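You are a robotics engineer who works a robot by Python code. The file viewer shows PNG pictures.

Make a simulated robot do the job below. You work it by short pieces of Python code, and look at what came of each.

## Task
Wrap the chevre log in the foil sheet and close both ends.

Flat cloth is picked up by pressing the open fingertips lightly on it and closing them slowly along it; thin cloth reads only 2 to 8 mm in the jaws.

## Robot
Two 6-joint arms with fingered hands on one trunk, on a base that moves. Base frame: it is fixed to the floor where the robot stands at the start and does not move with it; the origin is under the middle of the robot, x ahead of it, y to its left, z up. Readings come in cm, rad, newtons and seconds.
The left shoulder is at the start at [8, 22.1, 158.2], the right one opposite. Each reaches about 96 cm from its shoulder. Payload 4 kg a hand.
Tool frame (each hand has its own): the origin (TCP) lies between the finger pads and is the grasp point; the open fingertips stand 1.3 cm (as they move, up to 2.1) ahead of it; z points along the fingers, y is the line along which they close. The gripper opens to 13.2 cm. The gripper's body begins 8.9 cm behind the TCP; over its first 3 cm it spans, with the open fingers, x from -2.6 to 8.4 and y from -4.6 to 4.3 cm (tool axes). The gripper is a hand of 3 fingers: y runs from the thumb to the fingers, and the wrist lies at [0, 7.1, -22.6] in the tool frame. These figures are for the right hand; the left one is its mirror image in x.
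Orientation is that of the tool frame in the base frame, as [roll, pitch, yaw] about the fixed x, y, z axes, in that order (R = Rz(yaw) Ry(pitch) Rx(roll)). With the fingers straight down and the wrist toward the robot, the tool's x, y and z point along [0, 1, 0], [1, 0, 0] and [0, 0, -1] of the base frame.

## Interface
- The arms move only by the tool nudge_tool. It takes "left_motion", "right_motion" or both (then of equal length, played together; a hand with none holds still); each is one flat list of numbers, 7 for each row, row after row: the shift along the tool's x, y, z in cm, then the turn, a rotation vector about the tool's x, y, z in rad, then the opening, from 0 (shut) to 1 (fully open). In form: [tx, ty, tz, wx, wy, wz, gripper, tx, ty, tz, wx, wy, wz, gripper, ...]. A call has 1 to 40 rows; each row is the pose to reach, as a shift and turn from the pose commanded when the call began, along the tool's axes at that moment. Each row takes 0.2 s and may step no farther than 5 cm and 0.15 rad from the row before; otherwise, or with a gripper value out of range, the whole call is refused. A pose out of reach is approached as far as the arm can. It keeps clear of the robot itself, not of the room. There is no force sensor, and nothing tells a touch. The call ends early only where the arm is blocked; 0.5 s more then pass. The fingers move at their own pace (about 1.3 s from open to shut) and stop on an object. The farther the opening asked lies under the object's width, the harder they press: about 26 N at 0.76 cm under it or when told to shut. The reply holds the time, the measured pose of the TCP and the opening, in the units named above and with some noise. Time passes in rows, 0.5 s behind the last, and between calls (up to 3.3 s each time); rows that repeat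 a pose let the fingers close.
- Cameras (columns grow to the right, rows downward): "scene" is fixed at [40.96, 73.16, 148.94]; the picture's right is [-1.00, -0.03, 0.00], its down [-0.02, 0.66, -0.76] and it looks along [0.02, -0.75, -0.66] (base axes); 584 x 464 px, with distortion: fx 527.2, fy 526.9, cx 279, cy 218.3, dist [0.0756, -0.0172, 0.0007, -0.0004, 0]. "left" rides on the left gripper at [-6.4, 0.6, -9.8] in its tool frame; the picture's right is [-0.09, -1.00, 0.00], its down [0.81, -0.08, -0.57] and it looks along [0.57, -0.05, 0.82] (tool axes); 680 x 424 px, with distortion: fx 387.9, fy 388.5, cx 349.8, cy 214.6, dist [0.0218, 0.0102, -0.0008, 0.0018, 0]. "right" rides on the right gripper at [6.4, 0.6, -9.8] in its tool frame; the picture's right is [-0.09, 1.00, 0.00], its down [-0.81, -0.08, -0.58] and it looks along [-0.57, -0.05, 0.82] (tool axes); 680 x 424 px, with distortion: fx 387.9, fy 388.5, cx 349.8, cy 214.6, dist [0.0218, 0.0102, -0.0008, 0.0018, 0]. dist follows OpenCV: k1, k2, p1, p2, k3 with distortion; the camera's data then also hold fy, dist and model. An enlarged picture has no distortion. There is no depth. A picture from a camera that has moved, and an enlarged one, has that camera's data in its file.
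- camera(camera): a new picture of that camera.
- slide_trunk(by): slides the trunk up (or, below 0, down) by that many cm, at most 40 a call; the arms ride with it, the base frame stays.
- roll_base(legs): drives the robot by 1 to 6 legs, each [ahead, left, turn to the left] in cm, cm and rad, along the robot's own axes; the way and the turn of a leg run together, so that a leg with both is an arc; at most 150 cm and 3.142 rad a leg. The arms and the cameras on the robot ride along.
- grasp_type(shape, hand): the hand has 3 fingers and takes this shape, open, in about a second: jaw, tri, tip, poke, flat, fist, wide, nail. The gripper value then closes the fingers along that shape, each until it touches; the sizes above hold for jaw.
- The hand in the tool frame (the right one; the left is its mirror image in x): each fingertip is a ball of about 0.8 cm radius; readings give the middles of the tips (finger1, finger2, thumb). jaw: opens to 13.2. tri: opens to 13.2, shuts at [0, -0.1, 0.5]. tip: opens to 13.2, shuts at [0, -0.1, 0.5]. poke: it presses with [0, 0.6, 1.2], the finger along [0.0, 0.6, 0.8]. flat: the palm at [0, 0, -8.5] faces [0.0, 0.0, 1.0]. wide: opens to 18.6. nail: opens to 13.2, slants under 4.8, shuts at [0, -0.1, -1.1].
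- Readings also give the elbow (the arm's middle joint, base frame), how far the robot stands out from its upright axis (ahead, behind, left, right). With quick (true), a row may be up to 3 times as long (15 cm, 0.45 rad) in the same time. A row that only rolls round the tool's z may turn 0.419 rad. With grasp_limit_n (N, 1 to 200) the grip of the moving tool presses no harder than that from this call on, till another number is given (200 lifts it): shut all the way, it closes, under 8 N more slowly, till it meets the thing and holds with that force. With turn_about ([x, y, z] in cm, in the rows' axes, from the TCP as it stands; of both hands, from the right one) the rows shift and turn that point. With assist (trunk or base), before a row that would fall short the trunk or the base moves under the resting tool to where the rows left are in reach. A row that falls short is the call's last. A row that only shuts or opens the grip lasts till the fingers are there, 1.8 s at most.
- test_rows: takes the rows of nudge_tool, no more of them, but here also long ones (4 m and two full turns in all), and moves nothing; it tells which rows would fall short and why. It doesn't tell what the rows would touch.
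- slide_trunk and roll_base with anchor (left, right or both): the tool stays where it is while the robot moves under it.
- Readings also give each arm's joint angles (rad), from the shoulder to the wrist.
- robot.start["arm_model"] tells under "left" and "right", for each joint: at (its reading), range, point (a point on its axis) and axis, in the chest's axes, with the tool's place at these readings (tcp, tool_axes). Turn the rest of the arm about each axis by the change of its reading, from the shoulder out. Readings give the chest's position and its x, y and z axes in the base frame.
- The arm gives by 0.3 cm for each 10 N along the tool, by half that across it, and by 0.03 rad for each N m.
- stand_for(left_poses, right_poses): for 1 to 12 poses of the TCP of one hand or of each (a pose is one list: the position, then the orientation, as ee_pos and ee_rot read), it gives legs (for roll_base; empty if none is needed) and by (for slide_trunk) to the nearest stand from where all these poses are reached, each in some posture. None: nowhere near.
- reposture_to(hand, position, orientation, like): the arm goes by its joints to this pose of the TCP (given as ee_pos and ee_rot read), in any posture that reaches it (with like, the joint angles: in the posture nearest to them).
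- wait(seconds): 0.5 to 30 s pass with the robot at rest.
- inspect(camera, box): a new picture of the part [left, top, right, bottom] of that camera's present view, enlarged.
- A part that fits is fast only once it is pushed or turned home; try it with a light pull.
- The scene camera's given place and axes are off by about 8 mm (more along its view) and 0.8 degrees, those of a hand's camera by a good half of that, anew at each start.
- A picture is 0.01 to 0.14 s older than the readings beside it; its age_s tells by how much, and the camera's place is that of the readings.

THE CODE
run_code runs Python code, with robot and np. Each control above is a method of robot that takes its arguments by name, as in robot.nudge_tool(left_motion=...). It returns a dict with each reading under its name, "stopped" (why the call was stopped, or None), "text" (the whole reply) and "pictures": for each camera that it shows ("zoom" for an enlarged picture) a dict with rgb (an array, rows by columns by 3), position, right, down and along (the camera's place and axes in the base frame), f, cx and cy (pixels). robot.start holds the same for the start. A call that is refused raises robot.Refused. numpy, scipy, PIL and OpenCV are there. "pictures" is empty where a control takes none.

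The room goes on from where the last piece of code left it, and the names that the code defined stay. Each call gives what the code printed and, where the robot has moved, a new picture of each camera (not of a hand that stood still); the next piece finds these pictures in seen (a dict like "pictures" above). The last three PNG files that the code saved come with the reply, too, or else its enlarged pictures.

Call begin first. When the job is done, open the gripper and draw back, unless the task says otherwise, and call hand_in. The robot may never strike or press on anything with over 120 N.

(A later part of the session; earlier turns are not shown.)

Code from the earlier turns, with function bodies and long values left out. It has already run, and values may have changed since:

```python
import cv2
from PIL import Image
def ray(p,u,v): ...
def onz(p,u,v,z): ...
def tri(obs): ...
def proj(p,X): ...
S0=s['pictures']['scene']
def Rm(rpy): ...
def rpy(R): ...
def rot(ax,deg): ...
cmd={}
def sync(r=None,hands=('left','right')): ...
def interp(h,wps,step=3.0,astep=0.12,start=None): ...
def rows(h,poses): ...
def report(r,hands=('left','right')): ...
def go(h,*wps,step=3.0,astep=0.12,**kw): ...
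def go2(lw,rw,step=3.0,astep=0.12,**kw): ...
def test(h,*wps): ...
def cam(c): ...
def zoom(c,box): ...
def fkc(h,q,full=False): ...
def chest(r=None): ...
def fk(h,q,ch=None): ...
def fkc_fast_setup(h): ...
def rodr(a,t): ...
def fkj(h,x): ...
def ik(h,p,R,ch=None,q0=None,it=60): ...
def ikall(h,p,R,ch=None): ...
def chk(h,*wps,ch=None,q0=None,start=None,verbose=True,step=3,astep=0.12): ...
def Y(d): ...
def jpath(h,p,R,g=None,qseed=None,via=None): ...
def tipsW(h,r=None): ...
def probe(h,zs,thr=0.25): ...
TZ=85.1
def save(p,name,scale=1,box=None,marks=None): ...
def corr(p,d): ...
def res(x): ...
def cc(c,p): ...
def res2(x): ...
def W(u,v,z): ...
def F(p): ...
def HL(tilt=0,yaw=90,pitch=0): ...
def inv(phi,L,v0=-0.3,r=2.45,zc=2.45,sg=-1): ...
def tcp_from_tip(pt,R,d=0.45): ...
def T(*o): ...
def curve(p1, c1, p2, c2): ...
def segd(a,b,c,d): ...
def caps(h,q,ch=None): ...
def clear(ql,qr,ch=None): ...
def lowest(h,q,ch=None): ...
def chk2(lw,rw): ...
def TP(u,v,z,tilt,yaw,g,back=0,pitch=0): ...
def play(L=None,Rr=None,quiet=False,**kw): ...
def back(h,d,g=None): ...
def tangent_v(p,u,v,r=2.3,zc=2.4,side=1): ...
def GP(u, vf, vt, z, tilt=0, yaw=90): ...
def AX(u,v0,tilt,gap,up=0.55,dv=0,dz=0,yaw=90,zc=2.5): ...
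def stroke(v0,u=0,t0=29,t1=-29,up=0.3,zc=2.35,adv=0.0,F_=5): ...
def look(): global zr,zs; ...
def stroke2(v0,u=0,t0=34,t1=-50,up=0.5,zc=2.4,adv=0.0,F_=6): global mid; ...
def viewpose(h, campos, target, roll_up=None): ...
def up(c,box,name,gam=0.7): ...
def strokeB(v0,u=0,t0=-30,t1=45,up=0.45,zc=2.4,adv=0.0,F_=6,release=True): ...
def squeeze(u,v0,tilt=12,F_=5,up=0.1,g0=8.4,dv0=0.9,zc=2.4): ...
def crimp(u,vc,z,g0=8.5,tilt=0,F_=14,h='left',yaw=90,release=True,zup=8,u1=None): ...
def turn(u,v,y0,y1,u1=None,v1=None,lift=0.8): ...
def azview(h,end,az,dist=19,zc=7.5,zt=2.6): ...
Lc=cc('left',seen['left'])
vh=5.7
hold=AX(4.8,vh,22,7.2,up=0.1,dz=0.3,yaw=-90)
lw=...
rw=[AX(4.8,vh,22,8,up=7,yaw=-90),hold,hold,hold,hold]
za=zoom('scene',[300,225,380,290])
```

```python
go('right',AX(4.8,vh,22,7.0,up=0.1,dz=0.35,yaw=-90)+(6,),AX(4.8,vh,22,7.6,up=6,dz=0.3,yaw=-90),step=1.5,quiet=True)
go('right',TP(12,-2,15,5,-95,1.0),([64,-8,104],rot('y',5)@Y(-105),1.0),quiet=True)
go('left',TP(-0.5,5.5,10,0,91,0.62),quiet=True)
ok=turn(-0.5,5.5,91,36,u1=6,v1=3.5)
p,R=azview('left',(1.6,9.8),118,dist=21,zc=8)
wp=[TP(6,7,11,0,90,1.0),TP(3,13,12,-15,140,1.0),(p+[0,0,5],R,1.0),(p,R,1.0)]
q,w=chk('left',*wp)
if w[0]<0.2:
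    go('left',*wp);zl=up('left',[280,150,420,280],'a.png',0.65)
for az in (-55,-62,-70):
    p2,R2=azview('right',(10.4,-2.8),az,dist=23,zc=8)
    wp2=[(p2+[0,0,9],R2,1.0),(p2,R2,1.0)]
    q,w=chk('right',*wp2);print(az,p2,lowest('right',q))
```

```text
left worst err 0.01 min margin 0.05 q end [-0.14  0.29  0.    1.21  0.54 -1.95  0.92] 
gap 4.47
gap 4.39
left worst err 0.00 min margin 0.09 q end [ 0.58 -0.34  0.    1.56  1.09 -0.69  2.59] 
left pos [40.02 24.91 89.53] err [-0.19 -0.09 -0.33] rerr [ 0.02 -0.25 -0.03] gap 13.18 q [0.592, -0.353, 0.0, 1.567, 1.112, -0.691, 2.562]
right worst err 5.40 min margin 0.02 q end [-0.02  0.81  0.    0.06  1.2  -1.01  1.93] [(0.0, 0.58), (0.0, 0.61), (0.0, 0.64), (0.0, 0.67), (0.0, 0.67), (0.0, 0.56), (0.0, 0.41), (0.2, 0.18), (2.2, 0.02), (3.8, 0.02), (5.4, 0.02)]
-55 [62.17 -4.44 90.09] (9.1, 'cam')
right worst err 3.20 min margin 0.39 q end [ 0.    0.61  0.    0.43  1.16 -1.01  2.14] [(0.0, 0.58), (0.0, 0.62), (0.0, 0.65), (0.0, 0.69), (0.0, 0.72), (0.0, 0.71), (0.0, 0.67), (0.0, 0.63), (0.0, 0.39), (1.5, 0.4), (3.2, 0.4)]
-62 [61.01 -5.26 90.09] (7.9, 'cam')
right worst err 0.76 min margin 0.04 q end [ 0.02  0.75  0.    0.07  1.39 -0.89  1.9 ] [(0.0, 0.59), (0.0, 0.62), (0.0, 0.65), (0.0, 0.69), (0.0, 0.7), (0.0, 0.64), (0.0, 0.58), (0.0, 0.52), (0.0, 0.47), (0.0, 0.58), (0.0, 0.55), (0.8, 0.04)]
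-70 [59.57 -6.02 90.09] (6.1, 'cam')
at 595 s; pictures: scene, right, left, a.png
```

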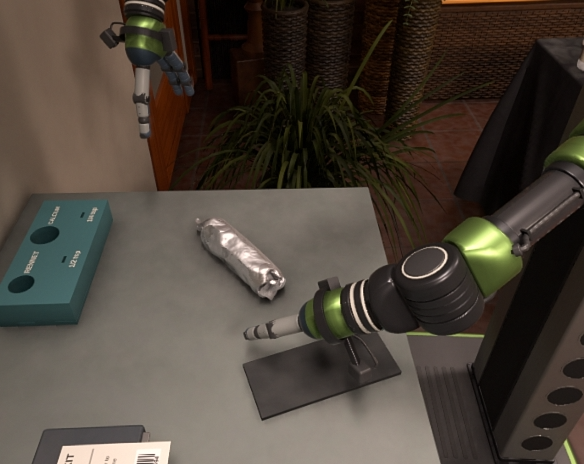

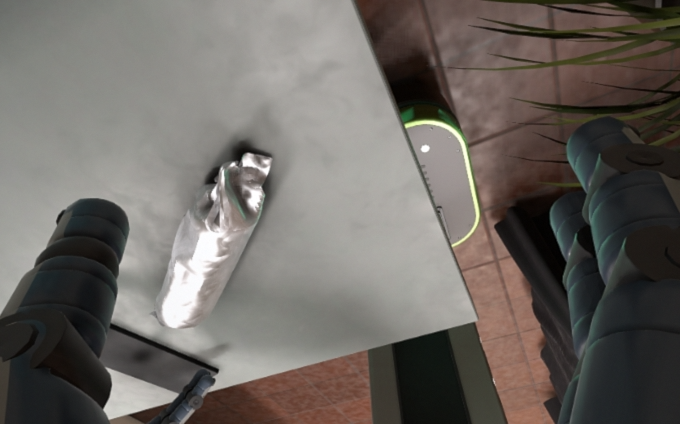

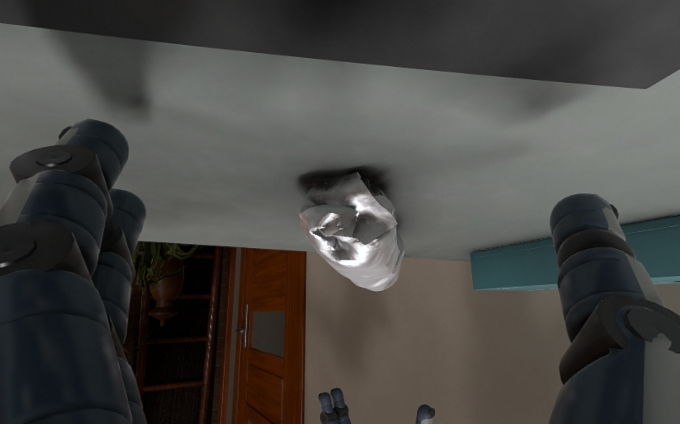

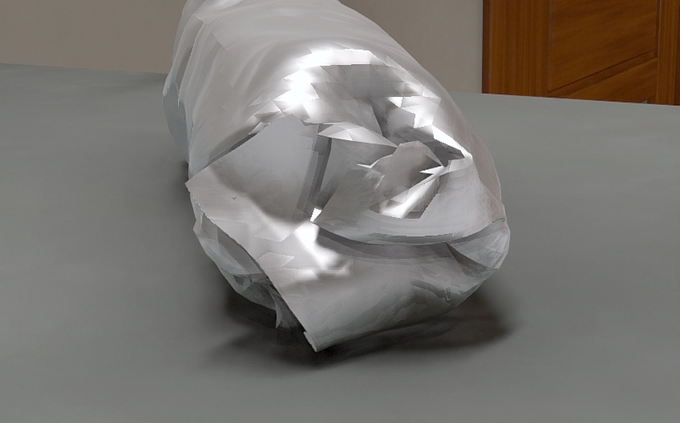

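```python
for az,zc in ((-60,11),(-60,13),(-60,15)):
    p2,R2=azview('right',(10.4,-2.8),az,dist=22,zc=zc)
    wp2=[(p2+[0,0,7],R2,1.0),(p2,R2,1.0)]
    q,w=chk('right',*wp2);print(az,p2,lowest('right',q))
    if w[0]<0.1 and w[1]>0.15:
        go('right',*wp2);zr=up('right',[270,140,430,280],'a.png',0.8);break
```

```text
right worst err 0.77 min margin 0.03 q end [-0.05  0.81  0.    0.07  1.22 -0.89  1.9 ] [(0.0, 0.6), (0.0, 0.64), (0.0, 0.68), (0.0, 0.73), (0.0, 0.71), (0.0, 0.65), (0.0, 0.6), (0.0, 0.67), (0.0, 0.45), (0.8, 0.03)]
-60 [61.07 -4.63 91.61] (9.5, 'cam')
right worst err 0.01 min margin 0.50 q end [-0.06  0.61  0.    0.54  1.01 -0.96  2.18] 
-60 [61.28 -4.94 92.79] (11.1, 'cam')
right pos [61.41 -5.26 92.77] err [ 0.13 -0.32 -0.02] rerr [0.13 0.21 0.35] gap 13.19 q [-0.058, 0.599, 0.0, 0.557, 1.009, -0.977, 2.183]
at 597 s; pictures: scene, right, a.png
```

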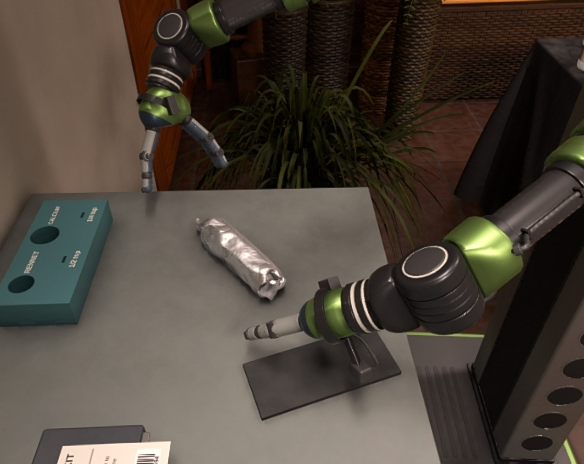

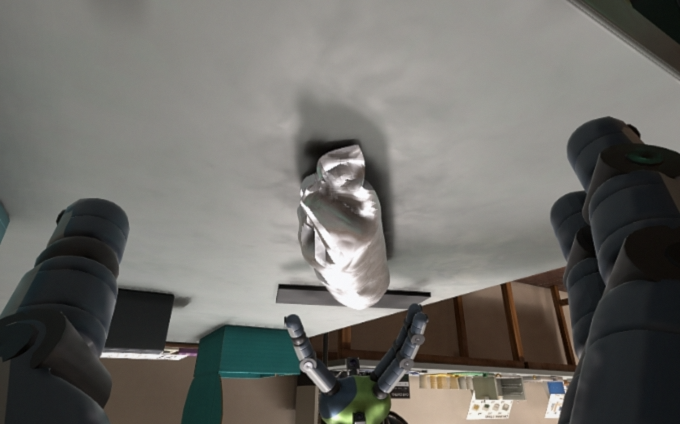

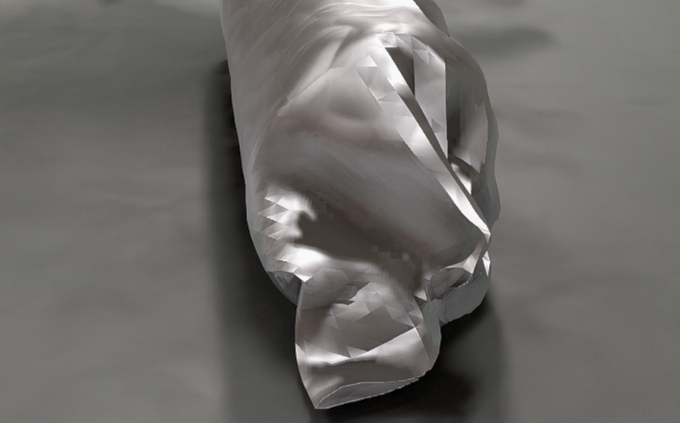

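```python
Zr=cc('right',zr);H,Wd=zr['rgb'].shape[:2]
un=lambda u,v:(Wd-1-u,H-1-v)
for uv in [(316,408),(431,368),(365,350),(360,300)]:
    print([F(onz(Zr,*un(*uv),TZ+z)) for z in (0.5,1.2,2.0)])
za=zoom('scene',[185,205,235,255]);Image.fromarray(za['rgb']).save('a.png')
wp=[(cmd['left'][0]+[4,0,5],None,1.0),TP(3,18,14,-15,140,1.0),([56,22,106],Y(105),1.0)]
chk('left',*wp);go('left',*wp,quiet=True)
Lc=cc('left',cam('left'))
go('right',(cmd['right'][0]+[0,0,4],),TP(14,-7,9,0,-120,0.5))
```

```text
[array([12.43, -7.64,  0.5 ]), array([12.95, -8.49,  1.2 ]), array([13.54, -9.45,  2.  ])]
[array([13.62, -5.48,  0.5 ]), array([14.07, -6.45,  1.2 ]), array([14.58, -7.56,  2.  ])]
[array([12.26, -5.56,  0.5 ]), array([12.79, -6.53,  1.2 ]), array([13.39, -7.63,  2.  ])]
[array([11.25, -3.96,  0.5 ]), array([11.84, -5.02,  1.2 ]), array([12.51, -6.23,  2.  ])]
left worst err 0.00 min margin 0.11 q end [ 0.14  0.25  0.    1.6   0.7  -1.71  1.84] 
right pos [58.7   0.78 94.43] err [-0.01  0.09 -0.12] rerr [0.05 0.17 0.16] gap 6.92 q [-0.333, 0.349, 0.0, 1.127, 0.564, -1.016, 2.173]
at 604 s; pictures: scene, right, left, a.png
```

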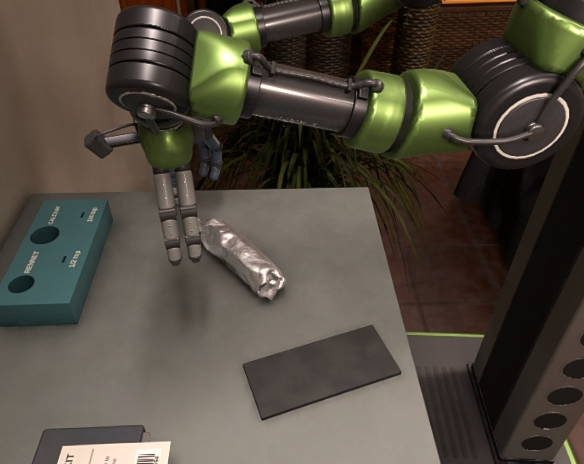

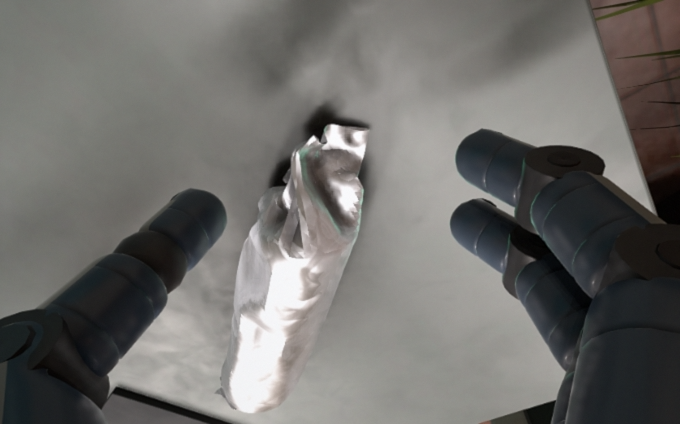

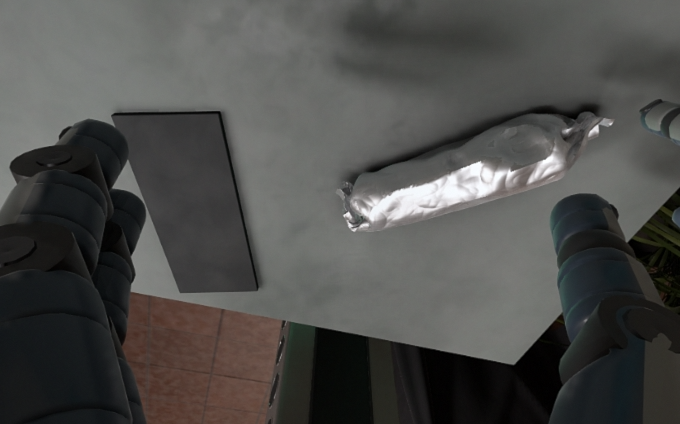

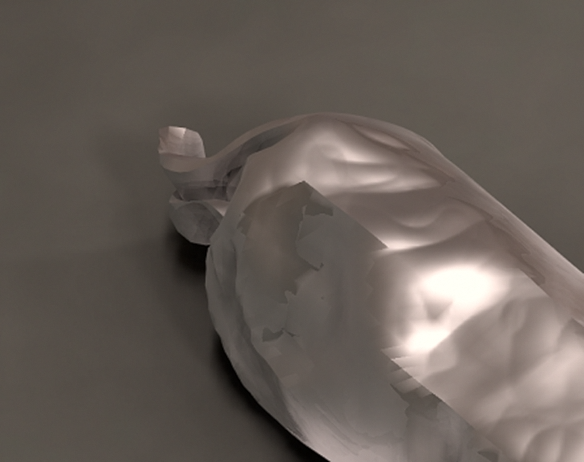

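```python
Rc=cc('right',seen['right']);Lc=cc('left',seen['left'])
a,e1=T((Zr,*un(316,408)),(Rc,369,128));b,e2=T((Zr,*un(431,368)),(Rc,328,125));print(a,e1,b,e2)
c=(a+b)/2+np.array([-0.588,0.81,0])*0.5
print(c)
# closed tips: centre between the two fingers and the thumb; the inner finger side stays off the cheese
R=HL(0,-125)
tp=c+np.array([0.588,-0.81,0])*0.9
wp=[TP(tp[0],tp[1],6,0,-125,0.0),TP(tp[0],tp[1],3.2,0,-125,0.0)]
q,w=chk('right',*wp,TP(tp[0],tp[1],1.2,0,-125,0.0))
go('right',wp[0],(None,None,0,2),wp[1],step=1.5,grasp_limit_n=8)
print(F(tipsW('right')))
```

```text
[12.24 -7.32  0.23] [0.01, 0.01] [13.77 -5.86  0.77] [0.02, 0.02]
[12.71 -6.19  0.5 ]
right worst err 0.01 min margin 0.72 q end [-0.35  0.43  0.    0.76  0.66 -0.72  2.06] 
right pos [58.14  0.8  88.77] err [0.19 0.07 0.02] rerr [-0.01 -0.19  0.12] gap 1.1 q [-0.349, 0.375, 0.0, 0.911, 0.597, -0.796, 2.147]
[[13.51 -8.77  3.18]
 [11.58 -7.44  3.1 ]
 [14.19 -5.7   3.28]]
at 606 s; pictures: scene, right
```

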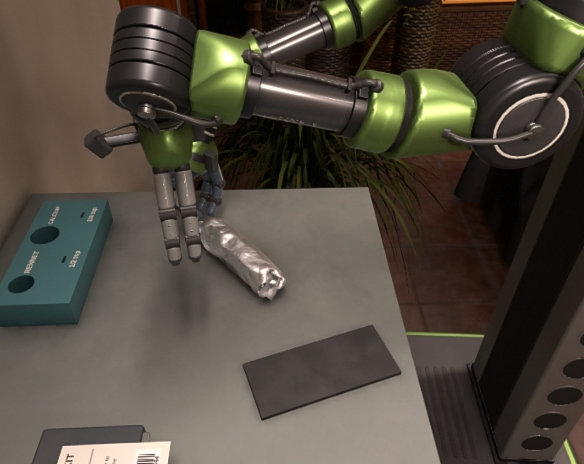

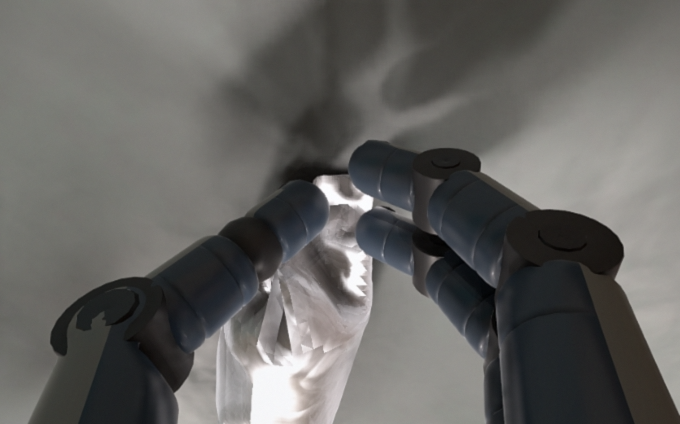

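```python
go('right',TP(14.15,-6.45,3.2,0,-125,0.0)+(4,),quiet=True)
go('right',TP(14.15,-6.45,1.15,0,-125,0.0),step=0.4)
print(F(tipsW('right')))
go('right',TP(14.15,-6.45,5,0,-125,0.0),step=1,quiet=True)
p2,R2=azview('right',(10.4,-2.8),-60,dist=22,zc=13)
go('right',(p2+[0,0,2],R2,1.0),(p2,R2,1.0),(None,None,1.0,3));zr=up('right',[270,130,430,280],'a.png',0.8)
```

```text
right pos [58.83  1.2  86.56] err [ 0.   -0.05 -0.14] rerr [-0.01 -0.19  0.12] gap 0.02 q [-0.349, 0.457, 0.0, 0.707, 0.675, -0.698, 2.04]
[[14.9  -7.56  0.86]
 [13.03 -6.1   0.85]
 [14.3  -6.35  1.07]]
right pos [61.23 -5.07 92.9 ] err [-0.05 -0.13  0.11] rerr [ 0.14 -0.16  0.18] gap 13.21 q [-0.061, 0.567, 0.0, 0.616, 0.995, -0.986, 2.213]
at 614 s; pictures: scene, right, a.png
```

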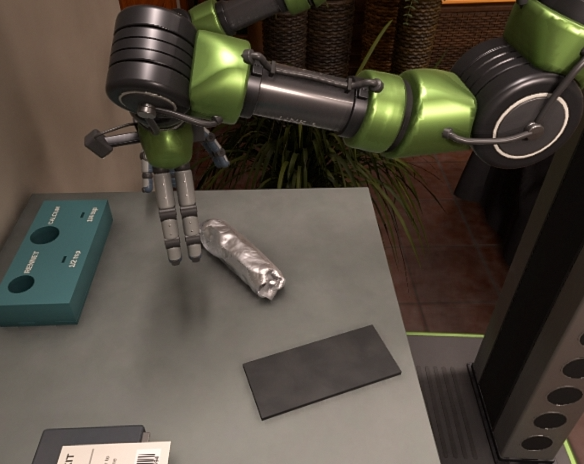

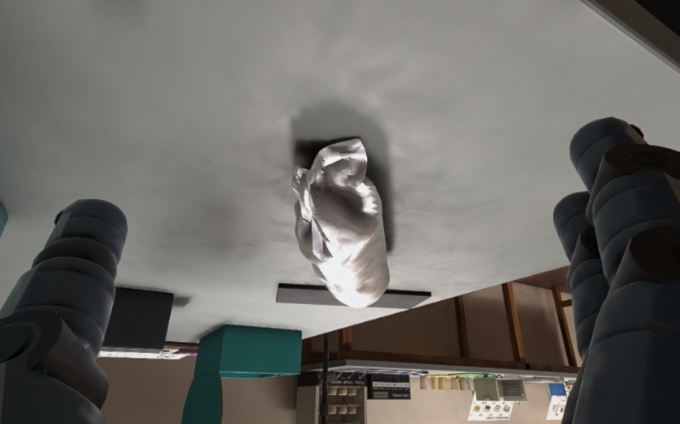

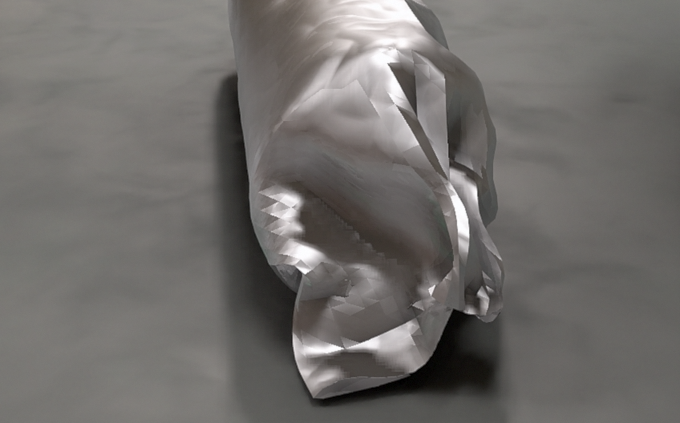

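```python
rw=[(cmd['right'][0]+[0,-2,8],None,1.0),([56,-16,108],Y(-135),1.0)]
lw=[([62,16,109],Y(108),1.0)]
chk('right',*rw);chk('left',*lw)
go('right',*rw,quiet=True);go('left',*lw,quiet=True)
z1=zoom('scene',[170,195,330,320])
robot.wait(seconds=10)
z2=zoom('scene',[170,195,330,320])
print('change over 10 s',np.abs(cv2.GaussianBlur(z1['rgb'],(0,0),2).astype(float)-cv2.GaussianBlur(z2['rgb'],(0,0),2)).mean())
Image.fromarray(z2['rgb']).save('a.png')
Sn=cam('scene')
Image.fromarray(np.hstack([S0['rgb'],Sn['rgb']])).save('b.png')
```

```text
right worst err 0.01 min margin 0.49 q end [-0.02  0.16  0.    1.77  0.47 -1.41  2.43] 
left worst err 0.00 min margin 0.33 q end [ 0.01  0.4   0.    1.47  0.66 -1.61  1.99] 
change over 10 s 0.24763906185139062
at 628 s; pictures: scene, right, left, a.png, b.png
```

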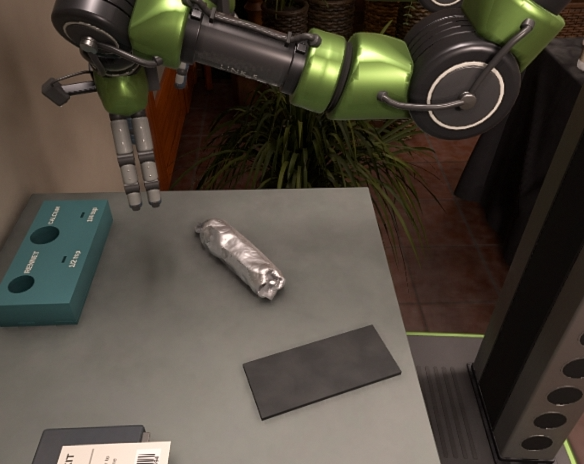

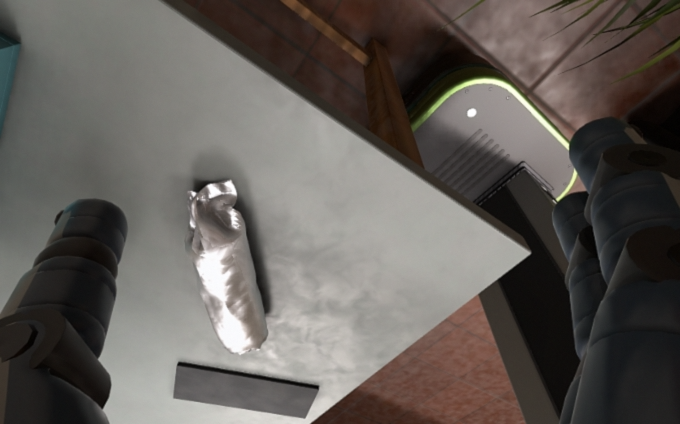

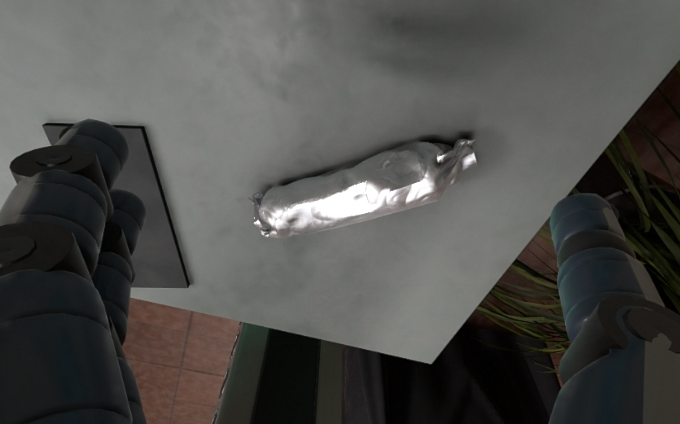

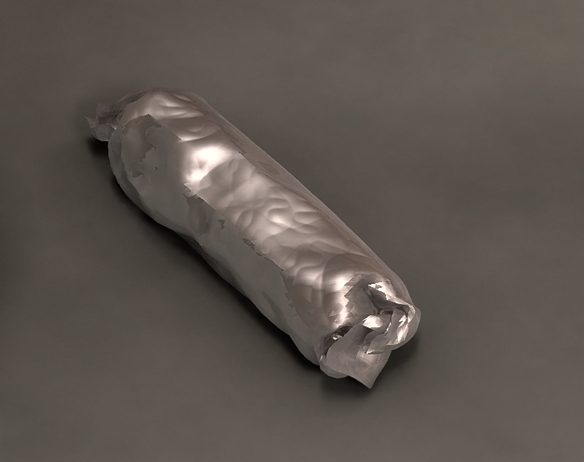

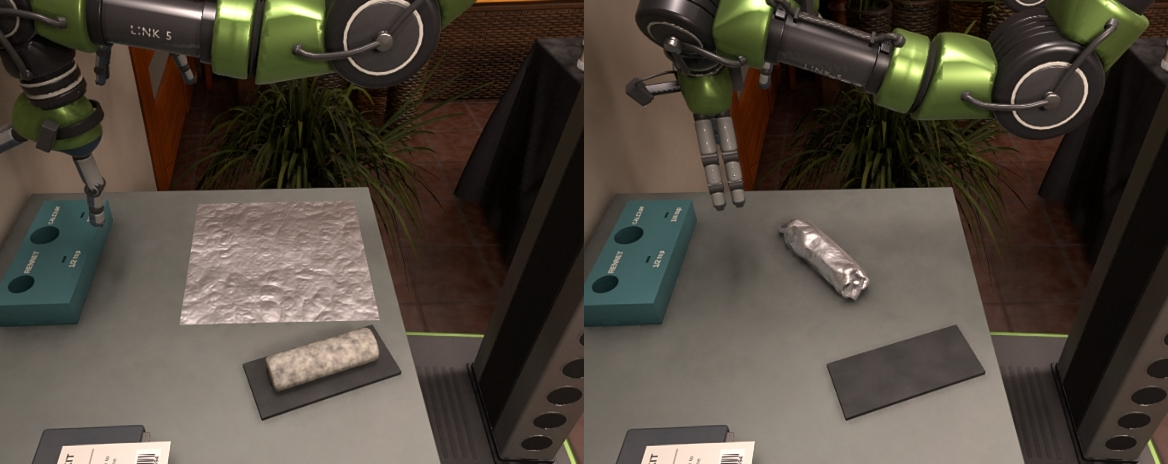

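Request:
hand_in()

```text
Handed in.
```

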